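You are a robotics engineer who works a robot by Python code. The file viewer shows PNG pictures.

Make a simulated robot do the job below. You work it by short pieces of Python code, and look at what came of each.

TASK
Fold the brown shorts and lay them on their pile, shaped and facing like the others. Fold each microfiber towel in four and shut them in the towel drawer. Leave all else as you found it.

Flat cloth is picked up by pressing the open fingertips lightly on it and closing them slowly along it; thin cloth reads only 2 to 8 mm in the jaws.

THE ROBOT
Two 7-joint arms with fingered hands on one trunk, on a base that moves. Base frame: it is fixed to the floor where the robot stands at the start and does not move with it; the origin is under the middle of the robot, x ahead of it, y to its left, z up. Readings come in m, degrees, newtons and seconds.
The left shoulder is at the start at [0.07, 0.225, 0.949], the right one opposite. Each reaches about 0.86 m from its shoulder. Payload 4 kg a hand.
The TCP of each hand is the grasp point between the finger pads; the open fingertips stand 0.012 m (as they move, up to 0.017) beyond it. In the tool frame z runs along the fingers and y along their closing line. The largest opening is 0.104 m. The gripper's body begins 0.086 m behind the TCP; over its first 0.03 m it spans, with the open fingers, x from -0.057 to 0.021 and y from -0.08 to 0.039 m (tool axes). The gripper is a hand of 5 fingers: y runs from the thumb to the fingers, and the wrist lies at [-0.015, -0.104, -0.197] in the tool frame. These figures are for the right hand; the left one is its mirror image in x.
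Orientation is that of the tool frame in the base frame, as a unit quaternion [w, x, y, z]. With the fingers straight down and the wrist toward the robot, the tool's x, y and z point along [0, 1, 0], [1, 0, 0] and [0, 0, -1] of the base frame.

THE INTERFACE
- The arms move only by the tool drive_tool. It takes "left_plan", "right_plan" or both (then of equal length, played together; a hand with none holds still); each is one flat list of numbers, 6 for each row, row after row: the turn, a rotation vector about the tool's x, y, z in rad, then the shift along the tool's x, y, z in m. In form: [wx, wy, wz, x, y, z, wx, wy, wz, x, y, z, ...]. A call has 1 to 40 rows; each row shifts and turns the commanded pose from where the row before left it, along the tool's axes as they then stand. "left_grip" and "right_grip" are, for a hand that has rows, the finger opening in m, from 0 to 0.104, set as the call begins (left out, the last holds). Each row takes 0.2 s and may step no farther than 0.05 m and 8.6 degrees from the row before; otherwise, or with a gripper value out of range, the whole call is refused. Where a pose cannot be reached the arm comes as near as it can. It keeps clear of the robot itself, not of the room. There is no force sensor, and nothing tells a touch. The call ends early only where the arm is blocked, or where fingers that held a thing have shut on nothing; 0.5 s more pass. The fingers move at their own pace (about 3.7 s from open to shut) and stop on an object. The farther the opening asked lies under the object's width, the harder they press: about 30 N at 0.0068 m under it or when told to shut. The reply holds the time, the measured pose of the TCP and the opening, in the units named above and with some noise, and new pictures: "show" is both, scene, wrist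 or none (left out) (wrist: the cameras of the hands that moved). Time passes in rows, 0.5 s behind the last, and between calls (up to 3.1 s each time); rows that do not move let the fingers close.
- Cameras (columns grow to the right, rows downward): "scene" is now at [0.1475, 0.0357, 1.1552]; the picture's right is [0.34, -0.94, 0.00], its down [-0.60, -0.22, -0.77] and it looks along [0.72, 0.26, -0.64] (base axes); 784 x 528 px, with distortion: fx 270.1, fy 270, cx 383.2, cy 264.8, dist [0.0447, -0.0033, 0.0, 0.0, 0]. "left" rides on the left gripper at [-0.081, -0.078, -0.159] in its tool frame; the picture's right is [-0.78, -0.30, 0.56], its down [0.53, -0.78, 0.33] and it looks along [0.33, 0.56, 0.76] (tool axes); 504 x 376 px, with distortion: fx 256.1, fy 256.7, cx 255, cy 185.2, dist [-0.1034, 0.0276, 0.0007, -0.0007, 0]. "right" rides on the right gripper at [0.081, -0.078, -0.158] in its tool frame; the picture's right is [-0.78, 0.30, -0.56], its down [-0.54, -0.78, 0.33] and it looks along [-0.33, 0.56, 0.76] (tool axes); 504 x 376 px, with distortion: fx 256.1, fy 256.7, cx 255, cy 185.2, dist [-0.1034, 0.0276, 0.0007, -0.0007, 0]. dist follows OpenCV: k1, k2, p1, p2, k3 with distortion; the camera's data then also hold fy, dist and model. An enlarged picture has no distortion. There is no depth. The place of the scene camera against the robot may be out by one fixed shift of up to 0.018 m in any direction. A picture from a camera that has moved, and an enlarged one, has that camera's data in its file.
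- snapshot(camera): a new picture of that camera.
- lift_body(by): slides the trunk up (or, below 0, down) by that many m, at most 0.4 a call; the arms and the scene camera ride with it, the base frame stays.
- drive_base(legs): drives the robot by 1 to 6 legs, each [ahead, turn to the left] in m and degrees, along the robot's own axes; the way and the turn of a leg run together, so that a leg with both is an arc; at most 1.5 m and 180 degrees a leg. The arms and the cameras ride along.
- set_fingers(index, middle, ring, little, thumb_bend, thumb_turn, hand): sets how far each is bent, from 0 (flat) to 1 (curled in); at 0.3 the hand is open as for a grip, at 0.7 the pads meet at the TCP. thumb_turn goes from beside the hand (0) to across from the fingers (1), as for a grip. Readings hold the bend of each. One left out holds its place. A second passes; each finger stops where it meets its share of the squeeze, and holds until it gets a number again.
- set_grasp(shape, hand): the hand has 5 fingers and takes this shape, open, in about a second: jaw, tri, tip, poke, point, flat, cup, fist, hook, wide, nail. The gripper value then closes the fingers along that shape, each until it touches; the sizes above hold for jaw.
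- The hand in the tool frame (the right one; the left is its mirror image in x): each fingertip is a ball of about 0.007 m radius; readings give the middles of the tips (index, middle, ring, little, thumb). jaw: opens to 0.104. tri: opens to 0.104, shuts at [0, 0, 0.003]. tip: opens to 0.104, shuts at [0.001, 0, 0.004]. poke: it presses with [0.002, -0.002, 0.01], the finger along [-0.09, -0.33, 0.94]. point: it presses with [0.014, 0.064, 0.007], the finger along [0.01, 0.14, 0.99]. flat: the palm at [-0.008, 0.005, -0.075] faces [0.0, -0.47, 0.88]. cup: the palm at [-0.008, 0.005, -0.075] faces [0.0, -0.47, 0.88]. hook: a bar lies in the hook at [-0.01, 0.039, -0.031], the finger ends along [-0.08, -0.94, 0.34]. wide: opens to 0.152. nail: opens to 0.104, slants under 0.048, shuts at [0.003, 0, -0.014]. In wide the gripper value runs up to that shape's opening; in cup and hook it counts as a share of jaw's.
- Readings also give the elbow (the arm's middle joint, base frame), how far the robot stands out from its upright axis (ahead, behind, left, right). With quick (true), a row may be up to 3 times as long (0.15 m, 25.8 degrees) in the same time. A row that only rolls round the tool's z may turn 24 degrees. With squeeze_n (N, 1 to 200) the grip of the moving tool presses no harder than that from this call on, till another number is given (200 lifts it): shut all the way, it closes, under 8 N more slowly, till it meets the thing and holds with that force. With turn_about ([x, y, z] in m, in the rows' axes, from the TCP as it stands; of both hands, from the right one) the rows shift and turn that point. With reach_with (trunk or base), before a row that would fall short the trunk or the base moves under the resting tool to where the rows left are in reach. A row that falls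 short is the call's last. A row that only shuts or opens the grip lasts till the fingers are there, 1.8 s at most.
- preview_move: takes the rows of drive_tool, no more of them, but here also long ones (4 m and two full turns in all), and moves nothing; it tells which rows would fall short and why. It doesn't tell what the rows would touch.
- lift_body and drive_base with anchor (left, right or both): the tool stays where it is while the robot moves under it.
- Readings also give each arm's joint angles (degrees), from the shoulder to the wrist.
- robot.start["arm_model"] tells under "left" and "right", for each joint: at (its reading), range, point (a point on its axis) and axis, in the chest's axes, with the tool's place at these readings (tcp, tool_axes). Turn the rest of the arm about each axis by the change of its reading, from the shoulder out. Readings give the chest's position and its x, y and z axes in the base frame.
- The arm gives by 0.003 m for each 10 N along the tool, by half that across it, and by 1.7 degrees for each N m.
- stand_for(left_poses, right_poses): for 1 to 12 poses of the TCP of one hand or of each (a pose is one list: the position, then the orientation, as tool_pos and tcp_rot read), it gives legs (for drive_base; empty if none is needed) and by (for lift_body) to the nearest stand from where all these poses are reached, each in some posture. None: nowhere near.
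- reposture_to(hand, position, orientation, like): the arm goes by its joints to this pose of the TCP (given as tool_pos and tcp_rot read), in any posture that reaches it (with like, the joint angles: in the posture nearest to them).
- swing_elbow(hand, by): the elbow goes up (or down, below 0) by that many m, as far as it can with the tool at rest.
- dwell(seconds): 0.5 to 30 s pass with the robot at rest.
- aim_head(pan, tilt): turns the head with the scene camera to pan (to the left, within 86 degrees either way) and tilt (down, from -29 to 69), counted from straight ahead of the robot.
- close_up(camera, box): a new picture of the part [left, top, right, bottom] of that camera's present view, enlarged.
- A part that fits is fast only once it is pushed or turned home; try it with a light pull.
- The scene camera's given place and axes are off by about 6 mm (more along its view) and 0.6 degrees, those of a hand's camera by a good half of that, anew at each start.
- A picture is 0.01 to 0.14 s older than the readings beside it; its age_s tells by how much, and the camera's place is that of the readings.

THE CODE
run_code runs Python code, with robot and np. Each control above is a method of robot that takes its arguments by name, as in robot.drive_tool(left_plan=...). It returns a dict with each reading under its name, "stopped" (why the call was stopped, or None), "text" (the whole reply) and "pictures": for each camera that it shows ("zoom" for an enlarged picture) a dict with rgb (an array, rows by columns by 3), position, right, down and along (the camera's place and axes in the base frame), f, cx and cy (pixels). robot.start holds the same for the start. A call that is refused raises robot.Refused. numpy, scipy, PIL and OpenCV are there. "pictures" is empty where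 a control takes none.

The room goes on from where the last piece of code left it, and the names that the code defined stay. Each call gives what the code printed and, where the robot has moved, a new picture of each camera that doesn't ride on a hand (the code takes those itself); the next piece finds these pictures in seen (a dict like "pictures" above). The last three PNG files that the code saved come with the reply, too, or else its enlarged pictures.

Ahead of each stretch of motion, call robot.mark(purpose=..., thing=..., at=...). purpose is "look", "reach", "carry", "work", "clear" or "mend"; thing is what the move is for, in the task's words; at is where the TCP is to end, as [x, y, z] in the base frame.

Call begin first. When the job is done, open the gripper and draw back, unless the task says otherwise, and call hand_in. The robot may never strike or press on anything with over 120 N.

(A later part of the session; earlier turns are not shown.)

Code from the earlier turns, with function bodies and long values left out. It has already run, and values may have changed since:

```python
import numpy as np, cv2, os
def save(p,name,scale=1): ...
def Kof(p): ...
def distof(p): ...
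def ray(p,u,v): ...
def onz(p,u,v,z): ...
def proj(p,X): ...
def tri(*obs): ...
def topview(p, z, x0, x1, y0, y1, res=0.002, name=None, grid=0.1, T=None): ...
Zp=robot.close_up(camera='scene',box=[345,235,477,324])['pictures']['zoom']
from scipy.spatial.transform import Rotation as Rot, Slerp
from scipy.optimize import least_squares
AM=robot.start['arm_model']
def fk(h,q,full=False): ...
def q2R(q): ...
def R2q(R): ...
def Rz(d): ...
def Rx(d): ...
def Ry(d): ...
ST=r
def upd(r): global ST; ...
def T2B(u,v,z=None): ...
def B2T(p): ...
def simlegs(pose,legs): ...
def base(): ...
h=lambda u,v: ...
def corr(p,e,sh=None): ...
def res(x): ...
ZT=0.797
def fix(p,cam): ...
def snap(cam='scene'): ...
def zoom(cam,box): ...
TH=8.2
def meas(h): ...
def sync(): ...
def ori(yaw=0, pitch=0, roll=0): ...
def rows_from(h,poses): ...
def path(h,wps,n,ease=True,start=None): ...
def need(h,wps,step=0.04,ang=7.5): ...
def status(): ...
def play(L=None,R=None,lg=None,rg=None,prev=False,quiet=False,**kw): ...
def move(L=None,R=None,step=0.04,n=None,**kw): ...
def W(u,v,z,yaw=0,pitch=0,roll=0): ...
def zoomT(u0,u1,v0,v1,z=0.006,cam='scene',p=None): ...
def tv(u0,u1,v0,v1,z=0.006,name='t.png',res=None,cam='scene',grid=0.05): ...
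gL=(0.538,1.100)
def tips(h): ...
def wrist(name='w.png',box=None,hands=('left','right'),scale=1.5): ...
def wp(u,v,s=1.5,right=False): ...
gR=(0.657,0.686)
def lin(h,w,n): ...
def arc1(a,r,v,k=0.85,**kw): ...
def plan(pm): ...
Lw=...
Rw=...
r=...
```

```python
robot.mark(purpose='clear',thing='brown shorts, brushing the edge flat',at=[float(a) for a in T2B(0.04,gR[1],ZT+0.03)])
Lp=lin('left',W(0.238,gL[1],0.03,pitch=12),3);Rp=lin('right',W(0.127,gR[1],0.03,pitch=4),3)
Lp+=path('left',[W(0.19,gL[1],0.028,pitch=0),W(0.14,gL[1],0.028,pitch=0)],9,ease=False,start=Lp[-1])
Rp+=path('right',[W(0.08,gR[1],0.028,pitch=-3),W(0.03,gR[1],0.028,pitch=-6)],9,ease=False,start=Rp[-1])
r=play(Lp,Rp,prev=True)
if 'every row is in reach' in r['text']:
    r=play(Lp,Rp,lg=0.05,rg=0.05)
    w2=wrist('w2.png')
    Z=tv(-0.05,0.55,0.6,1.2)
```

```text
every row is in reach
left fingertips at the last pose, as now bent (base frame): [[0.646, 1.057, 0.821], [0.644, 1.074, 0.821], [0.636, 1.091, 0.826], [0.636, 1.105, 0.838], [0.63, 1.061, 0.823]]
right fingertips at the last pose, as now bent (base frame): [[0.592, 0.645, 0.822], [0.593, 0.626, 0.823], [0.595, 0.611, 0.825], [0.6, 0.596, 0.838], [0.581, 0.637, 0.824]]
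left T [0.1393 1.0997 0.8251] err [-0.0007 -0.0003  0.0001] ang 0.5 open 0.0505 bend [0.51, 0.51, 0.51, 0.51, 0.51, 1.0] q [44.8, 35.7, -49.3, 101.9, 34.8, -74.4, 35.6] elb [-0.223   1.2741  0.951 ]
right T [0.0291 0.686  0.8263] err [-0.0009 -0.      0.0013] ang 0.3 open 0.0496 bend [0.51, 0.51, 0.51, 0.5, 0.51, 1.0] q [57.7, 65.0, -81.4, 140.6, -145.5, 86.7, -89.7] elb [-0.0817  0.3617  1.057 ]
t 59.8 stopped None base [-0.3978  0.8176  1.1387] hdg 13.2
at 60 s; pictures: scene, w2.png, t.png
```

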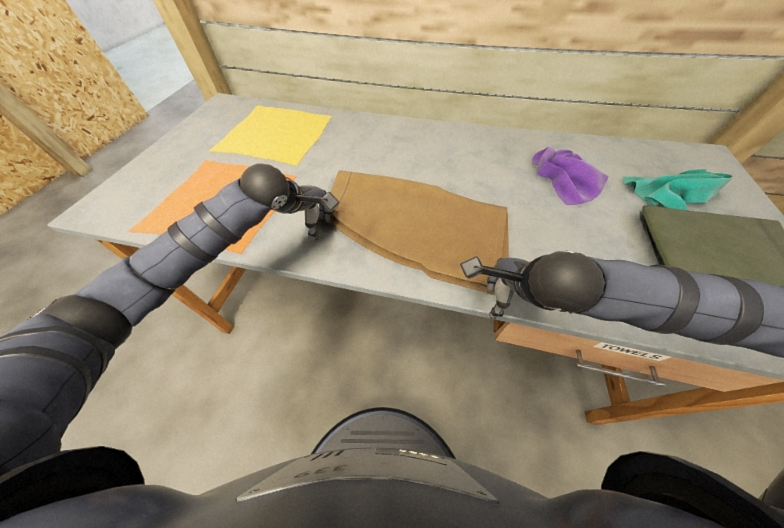

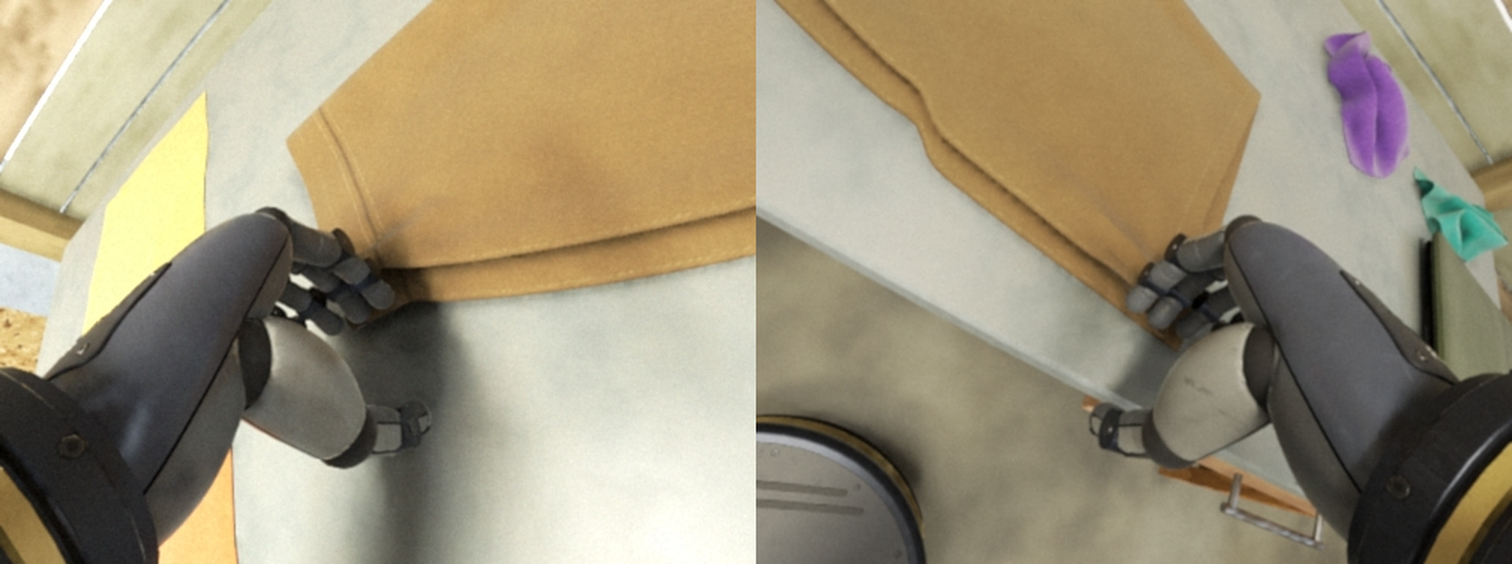

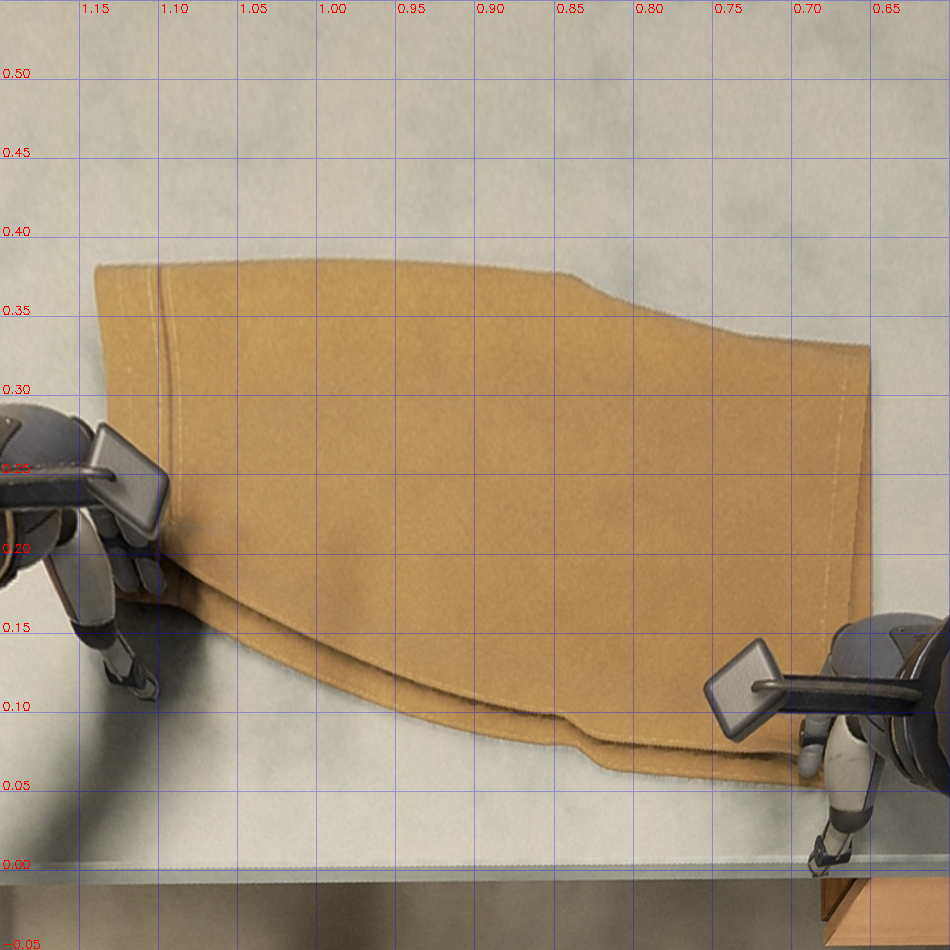

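```python
RNG=np.array(AM['left']['range'])
def ik(h,pose,ch,q0,w=0.0008):
    # pose in base frame; ch=(x,y,z,heading) of the chest
    Rc=Rz(ch[3]);p=Rc.T@(pose[0]-np.array(ch[:3]));R=Rc.T@pose[1]
    def f(q):
        pp,RR=fk(h,q);return np.r_[(pp-p)*10,Rot.from_matrix(R.T@RR).as_rotvec()*3,w*(q-q0)*0.1]
    s=least_squares(f,np.clip(q0,RNG[:,0]+1,RNG[:,1]-1),bounds=(RNG[:,0],RNG[:,1]));return s.x,np.linalg.norm(s.fun[:3])/10,np.degrees(np.linalg.norm(s.fun[3:6])/3)
def chT(u,v,z,hd): return list(T2B(u,v,z))+[TH+hd]
def track(h,poses,ch,q0):
    q=np.array(q0,float)
    for ps in poses:
        q,e,a=ik(h,ps,ch,q);el=Rz(ch[3])@fk(h,q,True)[2][3]+ch[:3]
        print(h,B2T(ps[0]).round(2),q.round(0),'err %.3f %.1f'%(e,a),'elb',B2T(el).round(2))
ch=chT(-0.23,0.42,1.14,0)
RP=[W(0.2,0.35,0.15,45),W(0.295,0.66,0.02,80,10),W(0.295,0.4,0.12,80),W(0.295,0.17,0.05,80),W(0.345,0.61,0.02,80,-10),W(0.345,0.36,0.26,80),W(0.345,0.1,0.06,80)]
LP=[W(0.2,0.7,0.15,-45),W(0.095,0.66,0.02,-80,-10),W(0.095,0.4,0.12,-80),W(0.095,0.17,0.05,-80),W(0.205,0.61,0.02,-80,10),W(0.205,0.36,0.26,-80),W(0.205,0.1,0.06,-80)]
track('right',RP,ch,ST['right_joint angles']);print()
track('right',RP,ch,[45,36,-49,102,35,-74,36]);print()
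track('left',LP,ch,ST['left_joint angles'])
```

```text
right [0.2  0.35 0.95] [  75.   47.  -72.  130. -116.   72. -142.] err 0.000 0.0 elb [ 0.07 -0.03  1.08]
right [0.3  0.66 0.82] [  90.   -7. -119.   72.  -90.   14. -172.] err 0.017 5.3 elb [0.16 0.25 1.13]
right [0.29 0.4  0.92] [ 114.   27. -127.  109.  -90.   22. -172.] err 0.033 10.5 elb [0.12 0.06 1.25]
right [0.29 0.17 0.85] [ 114.   49. -147.  114. -116.   12. -172.] err 0.066 18.8 elb [ 0.05 -0.05  1.22]
right [0.35 0.61 0.82] [  92.   -8. -117.   68.  -90.   36. -172.] err 0.042 12.0 elb [0.16 0.26 1.14]
right [0.35 0.36 1.06] [ 101.   36.  -85.  105.  -90.   61. -172.] err 0.067 18.4 elb [0.11 0.02 1.19]
right [0.34 0.1  0.86] [ 112.   52. -147.  107. -121.    9. -172.] err 0.087 26.2 elb [ 0.04 -0.06  1.2 ]

right [0.2  0.35 0.95] [ 54.  38. -48. 130.  58. -89.  29.] err 0.000 0.0 elb [0.07 0.01 0.99]
right [0.3  0.66 0.82] [ 55. -10. -61.  61.  62. -55. -28.] err 0.000 0.0 elb [0.11 0.27 0.96]
right [0.29 0.4  0.92] [ 59.  24. -51.  95.  77. -81. -24.] err 0.000 0.0 elb [0.11 0.07 0.99]
right [0.29 0.17 0.85] [ 44.  49. -38.  90.  91. -80. -55.] err 0.000 0.0 elb [ 0.01 -0.05  0.99]
right [0.35 0.61 0.82] [ 69. -19. -62.  34.  65. -68. -35.] err 0.000 0.0 elb [0.13 0.32 1.04]
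right [0.35 0.36 1.06] [ 75.  20. -42.  79.  84. -95. -28.] err 0.000 0.0 elb [0.15 0.09 1.07]
right [0.34 0.1  0.86] [ 51.  45. -34.  70.  90. -89. -69.] err 0.000 0.0 elb [ 0.04 -0.03  1.  ]

left [0.2  0.7  0.95] [ 40.  82. -36. 126.  91. -60.  -5.] err 0.000 0.0 elb [-0.11  0.97  1.11]
left [0.1  0.66 0.82] [ 29.  77. -49. 133.  82. -61. -32.] err 0.000 0.0 elb [-0.1   0.96  1.07]
left [0.1  0.4  0.92] [ 53.  27. -59. 134.  64. -83.  11.] err 0.000 0.0 elb [0.09 0.78 0.97]
left [0.1  0.17 0.85] [ 53. -10. -77.  96.  44. -74.  14.] err 0.000 0.0 elb [0.1  0.57 0.95]
left [0.2  0.61 0.82] [ 18.  49. -22. 110.  89. -73. -51.] err 0.000 0.0 elb [-0.07  0.89  0.93]
left [0.21 0.36 1.06] [  68.    8.  -42.  105.   74. -100.    1.] err 0.000 0.0 elb [0.15 0.68 1.03]
left [0.2  0.1  0.86] [ 63. -23. -72.  60.  57. -63.  -5.] err 0.000 0.0 elb [0.11 0.5  1.01]
at 60 s; pictures: none, as the robot has not moved
```

```python
def RB(a,l,z,yaw=0,pitch=0,roll=0):
    c=np.array(ST['chest position']);hd=base()[2];p=c+Rz(hd)@[a,l,0];p[2]=ZT+z
    return (p,ori(yaw+hd-TH,pitch,roll))
robot.mark(purpose='clear',thing='brown shorts',at=[float(a) for a in RB(0.48,-0.12,0.22)[0]])
Lw=[W(0.115,1.105,0.08,-5),RB(0.38,0.30,0.19,-55)];Rw=[W(0.025,0.68,0.09),W(0.07,0.66,0.22,0,0)]
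r=move(L=Lw,R=Rw,prev=True)
if 'every row is in reach' in r['text']:
    r=move(L=Lw,R=Rw,lg=0.06,rg=0.06)
    Z=tv(-0.05,0.55,0.6,1.2)
    tg=RB(0.5,-0.2,0.2,40)
    c=ST['chest position'];q,e,a=ik('right',tg,list(c)+[base()[2]],np.array([54,38,-48,120,58,-89,29.]));print(q,e,a)
    r=upd(robot.reposture_to(hand='right',position=[float(a) for a in tg[0]],orientation=R2q(tg[1]),like=[float(a) for a in q]));sync();status()
    Z=tv(-0.05,0.55,0.6,1.2,name='t2.png')
```

```text
right hand would fall short: row 3, 4, 5 (row 3: joint 4 at its end (1 is at the shoulder); short by 0.011 m and 1.0 degrees; another posture of the arm reaches the last pose; with reach_with the robot looks for a place from which the rows are in reach)
left fingertips at the last pose, as now bent (base frame): [[0.416, 1.102, 0.983], [0.426, 1.115, 0.984], [0.435, 1.13, 0.988], [0.446, 1.141, 1.0], [0.365, 1.143, 0.984]]
right fingertips at the last pose, as now bent (base frame): [[0.665, 0.628, 1.014], [0.667, 0.611, 1.014], [0.671, 0.595, 1.018], [0.675, 0.58, 1.03], [0.602, 0.613, 1.015]]
at 60 s; pictures: scene
```

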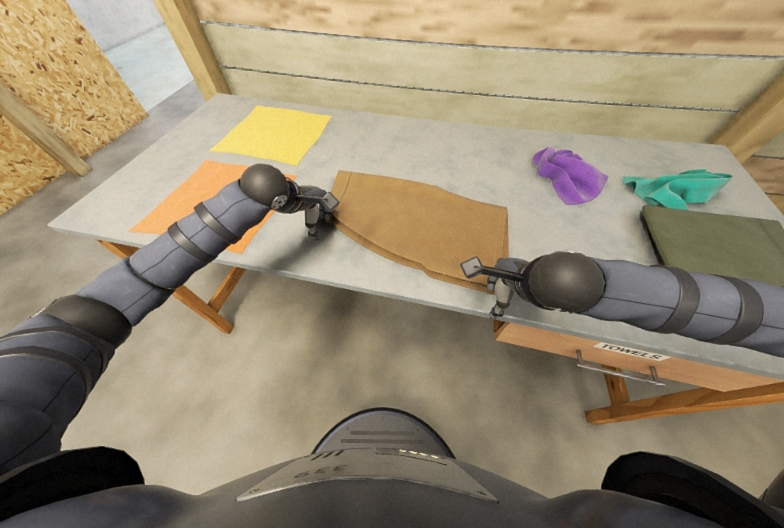

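```python
Rw=[W(0.04,0.675,0.075,6,-6),W(0.12,0.62,0.22,15,0)]
r=move(L=Lw,R=Rw,prev=True)
if 'every row is in reach' in r['text']:
    r=move(L=Lw,R=Rw,lg=0.06,rg=0.06)
    Z=tv(-0.05,0.55,0.6,1.2)
    tg=RB(0.5,-0.2,0.2,40)
    c=ST['chest position'];q,e,a=ik('right',tg,list(c)+[base()[2]],np.array([54,38,-48,120,58,-89,29.]));print(q,e,a)
    r=upd(robot.reposture_to(hand='right',position=[float(a) for a in tg[0]],orientation=R2q(tg[1]),like=[float(a) for a in q]));sync();status()
    Z=tv(-0.05,0.55,0.6,1.2,name='t2.png')
```

```text
every row is in reach
left fingertips at the last pose, as now bent (base frame): [[0.416, 1.102, 0.983], [0.426, 1.115, 0.984], [0.435, 1.13, 0.988], [0.446, 1.141, 1.0], [0.365, 1.143, 0.984]]
right fingertips at the last pose, as now bent (base frame): [[0.716, 0.603, 1.014], [0.722, 0.587, 1.014], [0.731, 0.572, 1.018], [0.738, 0.559, 1.03], [0.659, 0.572, 1.015]]
left T [-0.0969  1.1959  0.9871] err [-0.0005 -0.0005  0.0001] ang 0.2 open 0.0589 bend [0.47, 0.47, 0.47, 0.47, 0.48, 1.0] q [30.7, 99.3, -26.1, 128.8, 114.2, -54.4, -25.6] elb [-0.4629  1.3693  1.188 ]
right T [0.12   0.6198 1.0184] err [-0.     -0.0002  0.0014] ang 0.1 open 0.0595 bend [0.47, 0.47, 0.47, 0.47, 0.47, 1.0] q [78.3, 79.3, -61.1, 128.8, -107.7, 79.5, -132.8] elb [-0.1281  0.3199  1.133 ]
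t 62.9 stopped None base [-0.3973  0.8178  1.1398] hdg 13.2
[ 55.0492  51.5583 -34.704  117.2683  73.7823 -86.1067  10.8583] 4.831855805755624e-07 0.00010147180893075169
left T [-0.0969  1.1959  0.9874] err [0. 0. 0.] ang 0.0 open 0.0589 bend [0.47, 0.47, 0.47, 0.47, 0.48, 1.0] q [30.7, 99.2, -26.1, 128.8, 114.1, -54.4, -25.5] elb [-0.4619  1.3692  1.188 ]
right T [0.1352 0.7376 0.9972] err [0. 0. 0.] ang 0.0 open 0.0595 bend [0.47, 0.47, 0.47, 0.47, 0.47, 0.99] q [54.8, 51.2, -34.4, 117.1, 73.6, -86.4, 11.0] elb [-0.0409  0.4134  1.03  ]
t 67.7 stopped None base [-0.3976  0.8177  1.1404] hdg 13.3
at 68 s; pictures: scene, t.png, t2.png
```

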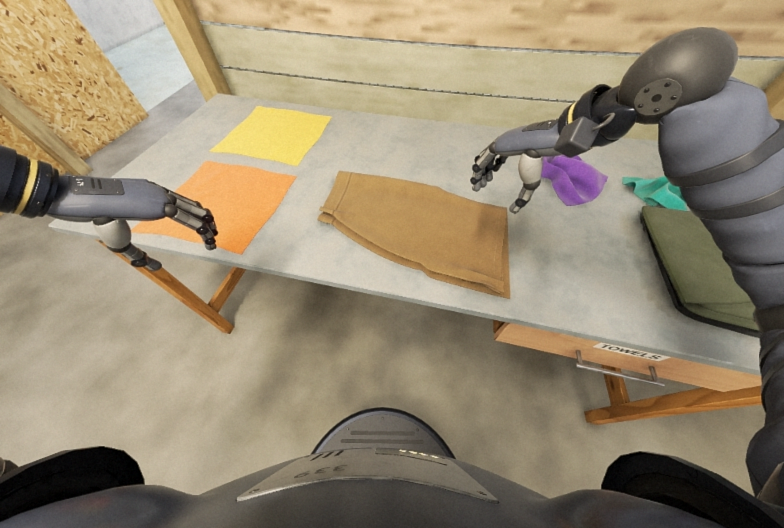

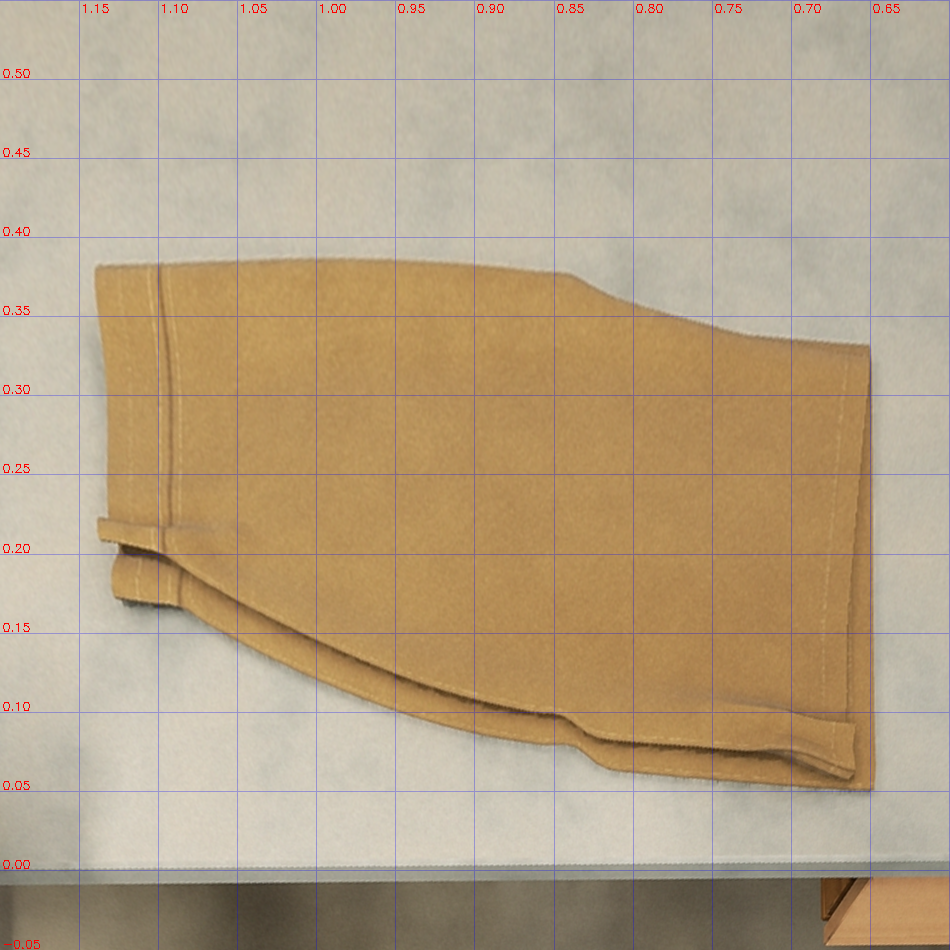

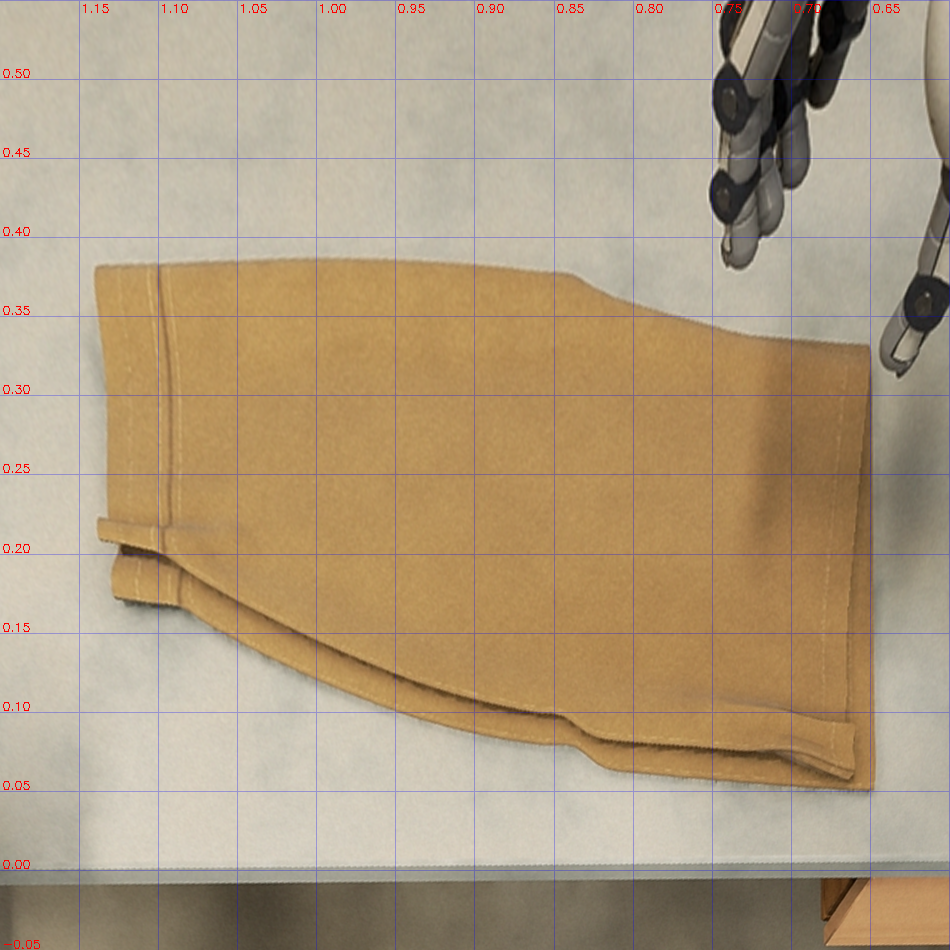

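```python
def chest(): return np.r_[ST['chest position'][:2],base()[2]]
def solve_legs(goal,f,z0):
    s=least_squares(lambda z:(simlegs(chest(),f(z))-goal)*[1,1,.01],z0);return [[float(a),float(b)] for a,b in f(s.x)]
goal=np.r_[T2B(-0.24,0.42),TH]
legs=solve_legs(goal,lambda z:[[0,z[0]],[z[1],0],[0.16,z[2]]],[-90,.3,80]);print(legs)
robot.mark(purpose='reach',thing='hems of the brown shorts',at=[float(a) for a in T2B(0.29,0.67,ZT+0.02)])
r=upd(robot.drive_base(legs=legs));sync();status()
Z=tv(-0.05,0.6,0.0,1.2)
```

```text
[[0.0, -94.6129154213107], [0.3054631917624597, 0.0], [0.16, 81.31291542131135]]
left T [0.1382 0.743  0.9876] err [0. 0. 0.] ang 0.0 open 0.0589 bend [0.47, 0.47, 0.47, 0.47, 0.48, 1.0] q [30.7, 99.2, -26.0, 128.7, 114.1, -54.6, -25.5] elb [-0.1897  0.9794  1.187 ]
right T [0.2838 0.2495 0.9967] err [0. 0. 0.] ang 0.0 open 0.0595 bend [0.47, 0.47, 0.47, 0.47, 0.47, 0.99] q [54.9, 51.2, -34.5, 117.1, 73.5, -86.4, 10.8] elb [ 0.0517 -0.0375  1.03  ]
t 77.4 stopped None base [-0.226   0.4251  1.1403] hdg 2.8
at 77 s; pictures: scene, t.png
```

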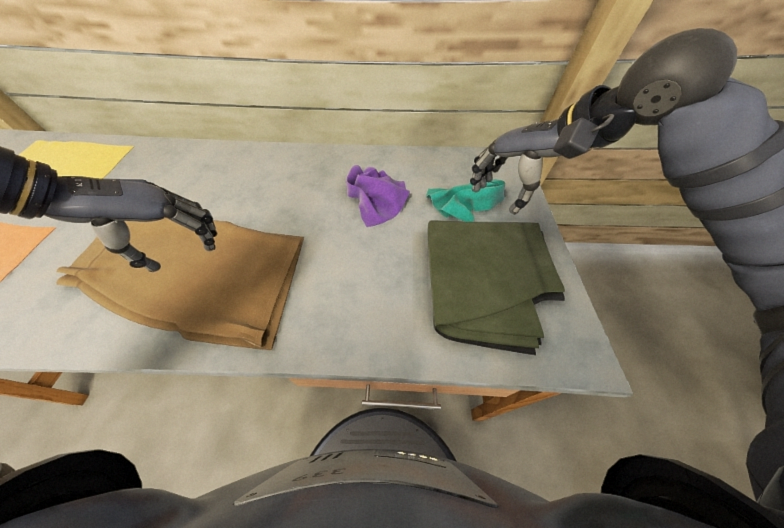

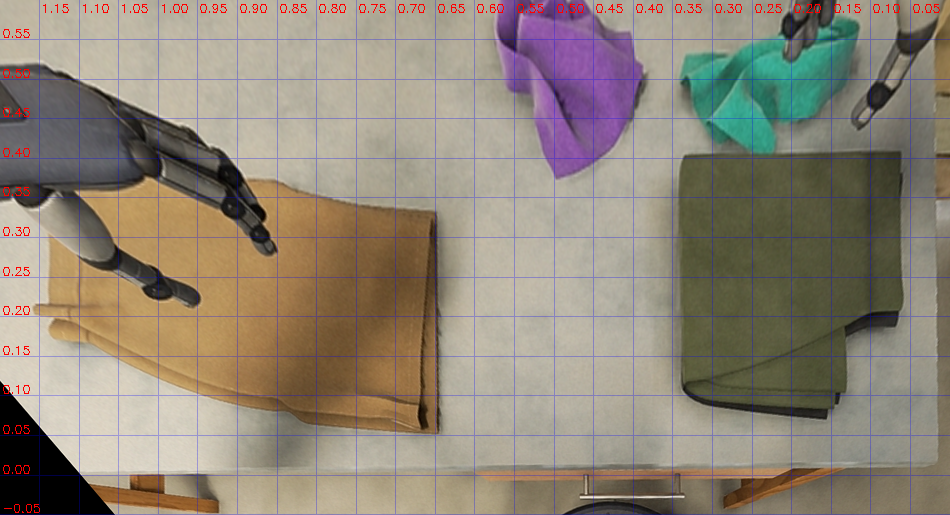

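```python
Z5p=zoom('scene',[410,205,590,365]);Z5h=zoom('scene',[170,215,330,360]);Z5r=zoom('scene',[335,145,515,240])
save(Z5p,'a.png');save(Z5h,'b.png');save(Z5r,'c.png')
```

```text
at 77 s; pictures: a.png, b.png, c.png
```

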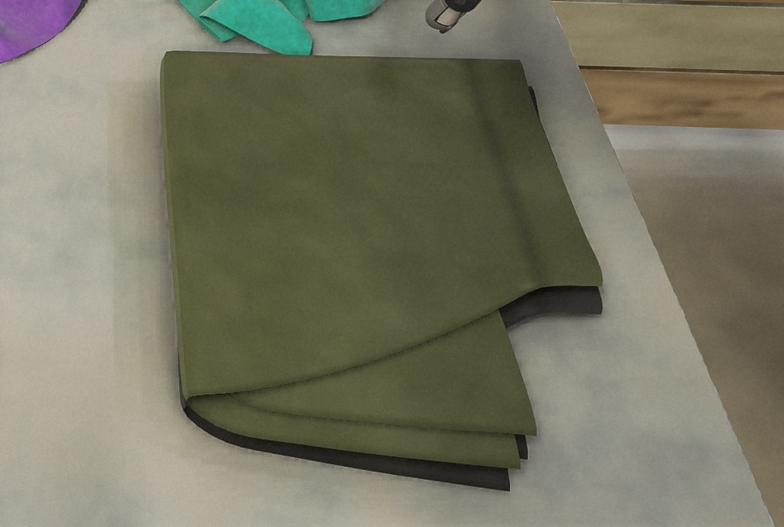

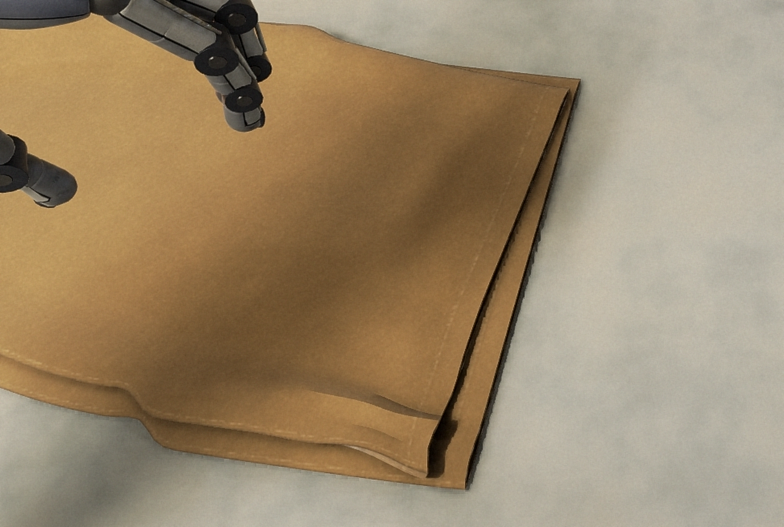

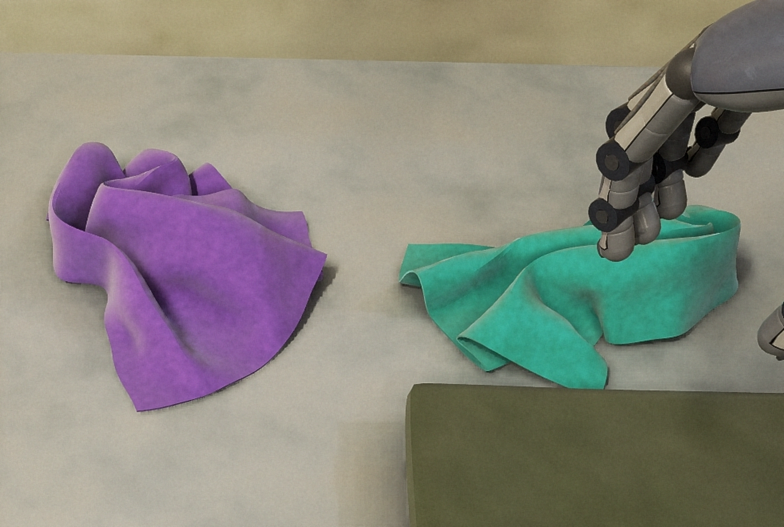

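```python
Zpf=fix(Zp,'scene')
for n,a,b in [('pile far left',(167,51),(231,84)),('waist near corner',(603,286),(608,331)),('top leg hem near',(537,435),(478,441)),('low leg hem near',(521,468),(451,467)),('black hem',(510,490),(446,495)),('black waist',(602,313),(613,365)),('fold near',(186,399),(135,367))]:
    X,e=tri((Z5p,*a),(Zpf,*b));print(n,B2T(X),np.round(e,4))
print('waist far',B2T(onz(Z5p,521,59,ZT+0.033)))
for n,uv,z in [('low far',(580,79),.006),('top far',(568,88),.014),('low near',(466,489),.006),('top near',(426,476),.016)]: print(n,B2T(onz(Z5h,*uv,ZT+z)))
```

```text
pile far left [0.3755 0.3397 0.8313] [0.0003 0.0003]
waist near corner [0.1967 0.0733 0.821 ] [0.0003 0.0003]
top leg hem near [0.0977 0.1398 0.8186] [0.0003 0.0003]
low leg hem near [0.079  0.1522 0.8153] [0.0002 0.0002]
black hem [0.0717 0.1531 0.7998] [0.0006 0.0006]
black waist [0.1874 0.0673 0.8029] [0.0003 0.0003]
fold near [0.1072 0.3382 0.8226] [0.0007 0.0007]
waist far [0.3824 0.0791 0.83  ]
low far [0.3321 0.6484 0.803 ]
top far [0.3171 0.6511 0.811 ]
low near [0.0515 0.645  0.803 ]
top near [0.054  0.6632 0.813 ]
at 77 s; pictures: none, as the robot has not moved
```

```python
uL,uR,vH=0.107,0.283,0.674
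Lw=[W(uL,vH,0.045,-85,-7)];Rw=[W(0.29,0.55,0.14,72,3),W(uR,vH,0.045,85,7)]
L2=[W(uL,vH,0.013,-85,-7),W(uL,vH+0.03,0.016,-85,-14),W(uL,0.6,0.08,-85,-14),W(uL,0.36,0.10,-85,-14),W(uL+.012,0.206,0.045,-85,-14)]
R2=[W(uR,vH,0.013,85,7),W(uR,vH+0.03,0.016,85,14),W(uR,0.6,0.08,85,14),W(uR,0.36,0.10,85,14),W(uR+.012,0.206,0.045,85,14)]
r=play(path('left',Lw,10)+path('left',L2,25,start=Lw[-1]),path('right',Rw,10)+path('right',R2,25,start=Rw[-1]),prev=True)
if 'every row is in reach' in r['text']:
    r=move(L=Lw,R=Rw)
    w2=wrist('w2.png')
```

```text
every row is in reach
left fingertips at the last pose, as now bent (base frame): [[0.75, 0.14, 0.83], [0.766, 0.144, 0.83], [0.783, 0.147, 0.834], [0.799, 0.145, 0.845], [0.739, 0.212, 0.849]]
right fingertips at the last pose, as now bent (base frame): [[0.914, 0.237, 0.847], [0.931, 0.238, 0.847], [0.948, 0.239, 0.852], [0.963, 0.239, 0.864], [0.924, 0.165, 0.83]]
left T [0.1072 0.6747 0.8416] err [ 0.0002  0.0007 -0.0004] ang 0.2 open 0.0589 bend [0.47, 0.47, 0.47, 0.47, 0.48, 1.0] q [25.5, 70.6, -36.7, 128.9, 89.9, -70.6, -42.1] elb [-0.1152  0.9636  1.038 ]
right T [0.2838 0.6746 0.8427] err [0.0008 0.0006 0.0007] ang 0.1 open 0.0595 bend [0.47, 0.47, 0.47, 0.47, 0.47, 0.99] q [65.3, -5.2, -73.3, 64.3, 74.9, -53.3, -22.2] elb [0.1511 0.2665 1.009 ]
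t 81.2 stopped None base [-0.2258  0.4256  1.1404] hdg 2.8
at 81 s; pictures: scene, w2.png
```

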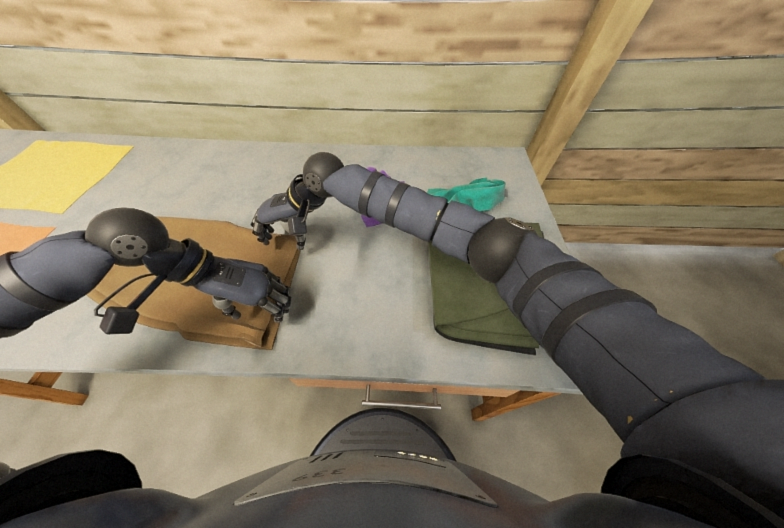

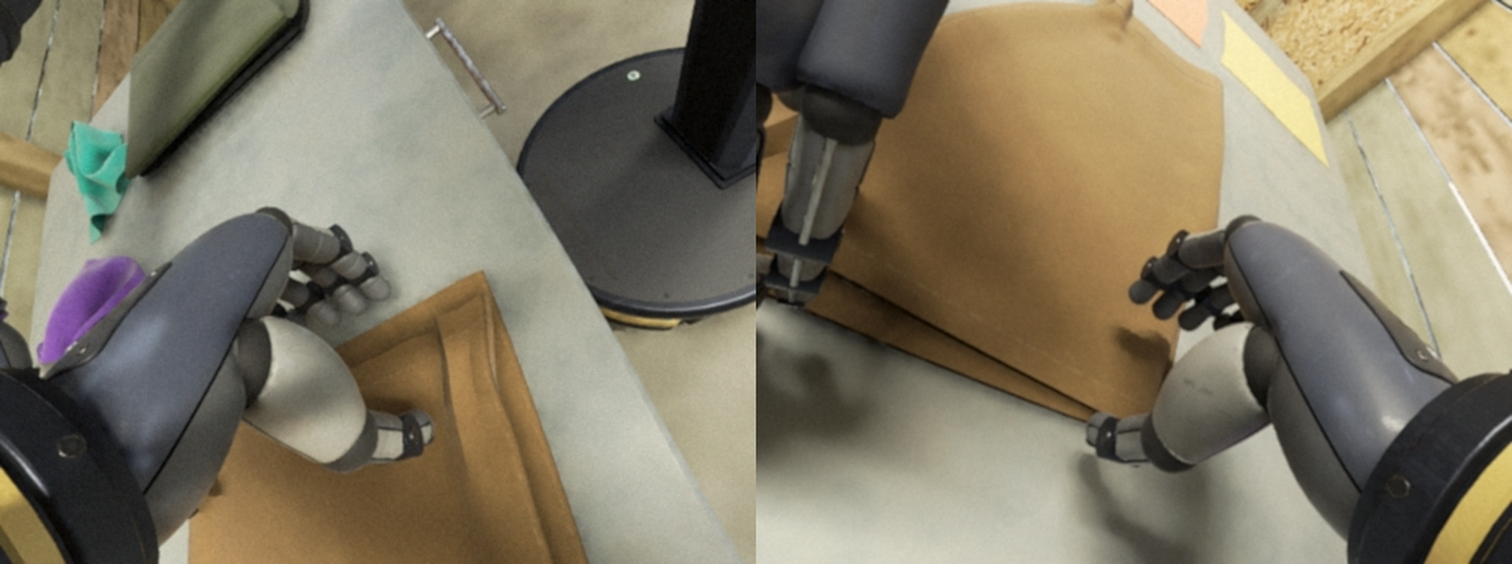

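```python
r=move(L=[W(uL,vH,0.0145,-85,-7)],R=[W(uR,vH,0.0145,85,7)],step=0.012)
for hh in('left','right'): print(np.array([B2T(t) for t in tips(hh)])[[0,1,2,4]]-[0,0,ZT+.007], ST[hh+'_fingertips'])
w2=wrist('w2.png',[150,130,390,310])
```

```text
left T [0.1072 0.6725 0.8156] err [ 0.0002 -0.0015  0.0041] ang 0.5 open 0.058 bend [0.49, 0.47, 0.47, 0.47, 0.48, 1.0] q [22.6, 69.4, -38.4, 126.8, 87.2, -67.4, -44.5] elb [-0.1176  0.9609  1.029 ]
right T [0.2828 0.6745 0.8167] err [-0.0002  0.0005  0.0052] ang 0.2 open 0.0592 bend [0.47, 0.47, 0.47, 0.47, 0.47, 1.0] q [67.2, -5.0, -81.2, 61.8, 80.9, -46.8, -23.3] elb [0.1541 0.266  1.017 ]
t 82.5 stopped None base [-0.2273  0.4247  1.1408] hdg 2.8
[[0.1041 0.6377 0.0039]
 [0.121  0.6372 0.004 ]
 [0.1386 0.6384 0.0078]
 [0.1046 0.711  0.0127]] [[-0.0061, 0.035, 0.0038], [0.0107, 0.037, 0.0035], [0.0283, 0.0369, -0.0003], [0.0428, 0.0399, -0.0122], [0.0008, -0.0385, 0.0032]]
[[0.2808 0.712  0.0133]
 [0.2975 0.7111 0.0129]
 [0.3142 0.7093 0.0177]
 [0.2797 0.6376 0.005 ]] [[0.0054, 0.037, 0.0039], [-0.0113, 0.0376, 0.0043], [-0.0281, 0.0379, -0.0005], [-0.0439, 0.0406, -0.0125], [-0.0002, -0.0376, 0.0032]]
at 82 s; pictures: scene, w2.png
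```

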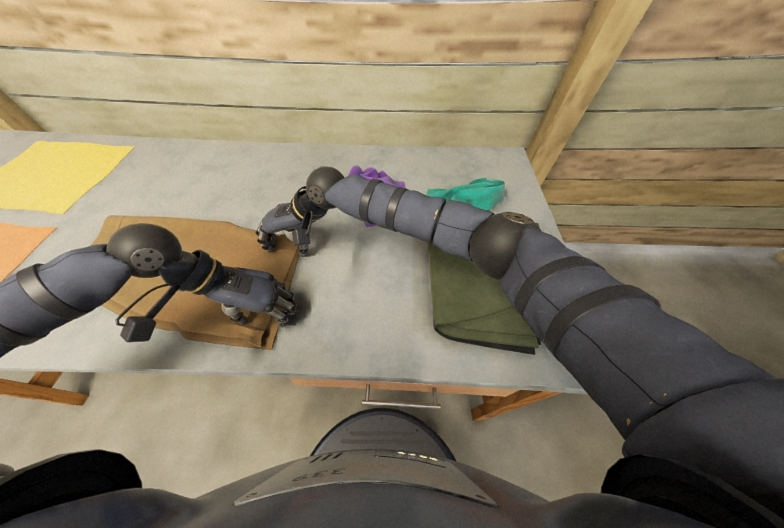

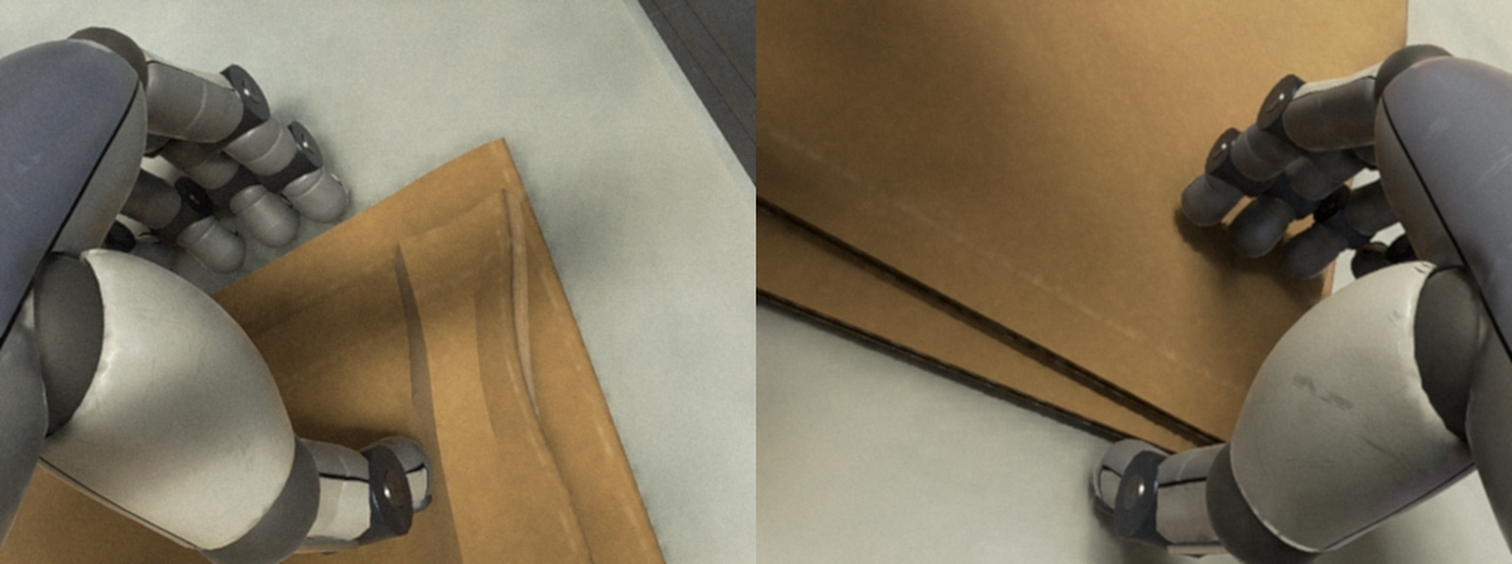

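```python
status()
robot.mark(purpose='reach',thing='hems of the brown shorts',at=[float(a) for a in T2B(uR,vH,ZT+0.015)])
r=move(L=[W(uL,vH,0.0135,-85,-2)],R=[W(uR,vH,0.0135,85,2)],n=2)
def showtips():
    for hh in('left','right'): print(hh,np.array([B2T(t) for t in tips(hh)])[[0,1,2,4]]-[0,0,ZT+.007], ST[hh+'_fingertips'])
showtips()
w2=wrist('w2.png',[150,130,390,310])
```

```text
left T [0.1072 0.6725 0.8156] err [ 0.0002 -0.0015  0.0041] ang 0.5 open 0.058 bend [0.49, 0.47, 0.47, 0.47, 0.48, 1.0] q [22.6, 69.4, -38.4, 126.8, 87.2, -67.4, -44.5] elb [-0.1176  0.9609  1.029 ]
right T [0.2828 0.6745 0.8167] err [-0.0002  0.0005  0.0052] ang 0.2 open 0.0592 bend [0.47, 0.47, 0.47, 0.47, 0.47, 1.0] q [67.2, -5.0, -81.2, 61.8, 80.9, -46.8, -23.3] elb [0.1541 0.266  1.017 ]
t 82.5 stopped None base [-0.2273  0.4247  1.1408] hdg 2.8
left T [0.1069 0.6735 0.8134] err [-0.0001 -0.0005  0.0029] ang 0.4 open 0.0614 bend [0.45, 0.47, 0.47, 0.47, 0.47, 1.0] q [19.1, 72.1, -36.8, 125.3, 92.9, -62.0, -50.6] elb [-0.129   0.9656  1.039 ]
right T [0.2826 0.6745 0.8137] err [-0.0004  0.0005  0.0032] ang 0.7 open 0.0592 bend [0.47, 0.47, 0.47, 0.47, 0.48, 1.0] q [71.1, -7.3, -86.3, 58.8, 84.2, -47.8, -21.5] elb [0.159  0.2795 1.037 ]
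t 83.4 stopped None base [-0.2269  0.4245  1.1405] hdg 2.8
left [[0.1042 0.6322 0.0039]
 [0.1216 0.6385 0.0043]
 [0.1383 0.6393 0.0087]
 [0.1044 0.712  0.0074]] [[-0.0063, 0.0411, 0.0042], [0.0115, 0.0363, 0.004], [0.0283, 0.0369, -0.0003], [0.0428, 0.0399, -0.0122], [0.0008, -0.0385, 0.0032]]
right [[0.2807 0.712  0.0075]
 [0.2973 0.7111 0.0072]
 [0.3141 0.7096 0.012 ]
 [0.2795 0.6372 0.0048]] [[0.0054, 0.037, 0.0039], [-0.0113, 0.0376, 0.0043], [-0.0281, 0.0379, -0.0005], [-0.0439, 0.0406, -0.0125], [-0.0002, -0.0376, 0.0032]]
at 83 s; pictures: scene, w2.png
```

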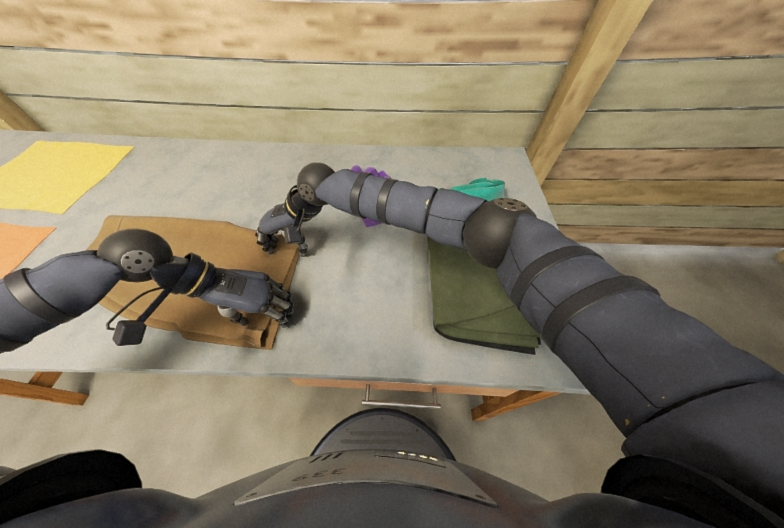

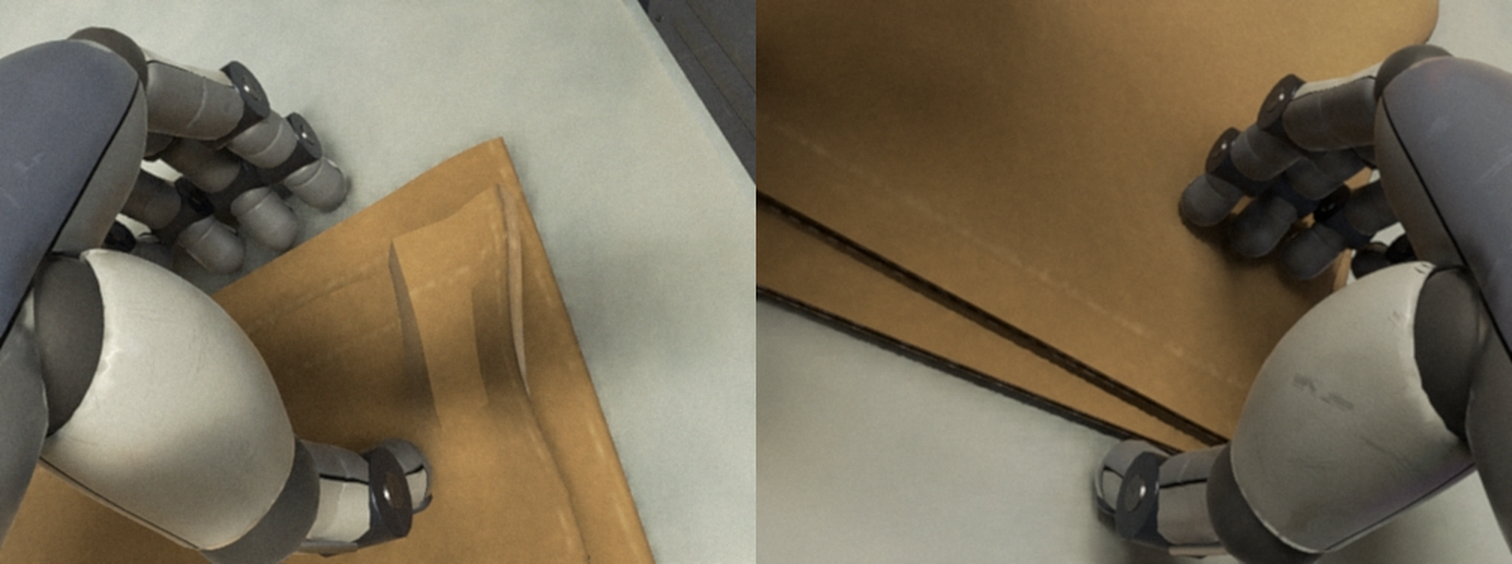

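```python
Lp=lin('left',W(uL,vH+0.022,0.0135,-85,-1),11);Rp=lin('right',W(uR,vH+0.022,0.0135,85,1),11)
r=play(Lp+[Lp[-1]],Rp+[Rp[-1]],lg=0,rg=0)
showtips()
w2=wrist('w2.png',[150,130,390,310])
Z=zoom('scene',[170,200,330,360]);save(Z,'z.png')
```

```text
left T [0.1072 0.6941 0.8144] err [ 0.0002 -0.0019  0.0039] ang 0.5 open 0.0019 bend [0.7, 0.7, 0.72, 0.72, 0.62, 1.0] q [17.0, 75.7, -35.3, 123.4, 97.9, -60.2, -56.2] elb [-0.1392  0.9721  1.057 ]
right T [0.2827 0.6971 0.8157] err [-0.0003  0.0011  0.0052] ang 0.9 open 0.0003 bend [0.66, 0.67, 0.71, 0.71, 0.7, 1.0] q [71.5, -12.6, -85.8, 52.1, 84.5, -48.7, -23.1] elb [0.1513 0.3099 1.041 ]
t 86.3 stopped None base [-0.2273  0.4241  1.1406] hdg 2.8
left [[0.1008 0.6918 0.0061]
 [0.1185 0.6901 0.0056]
 [0.135  0.6976 0.0097]
 [0.104  0.714  0.0075]] [[-0.0066, 0.0018, 0.0042], [0.0109, 0.0051, 0.0047], [0.028, -0.001, 0.0009], [0.0424, 0.0025, -0.0118], [-0.0014, -0.02, 0.0034]]
right [[0.2779 0.7094 0.0084]
 [0.295  0.7062 0.0071]
 [0.3107 0.6963 0.0115]
 [0.2819 0.6911 0.0088]] [[0.0059, 0.0117, 0.0036], [-0.0114, 0.0101, 0.005], [-0.028, 0.0018, 0.0005], [-0.0428, 0.004, -0.012], [0.0002, -0.0061, 0.0027]]
at 88 s; pictures: scene, w2.png, z.png
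```

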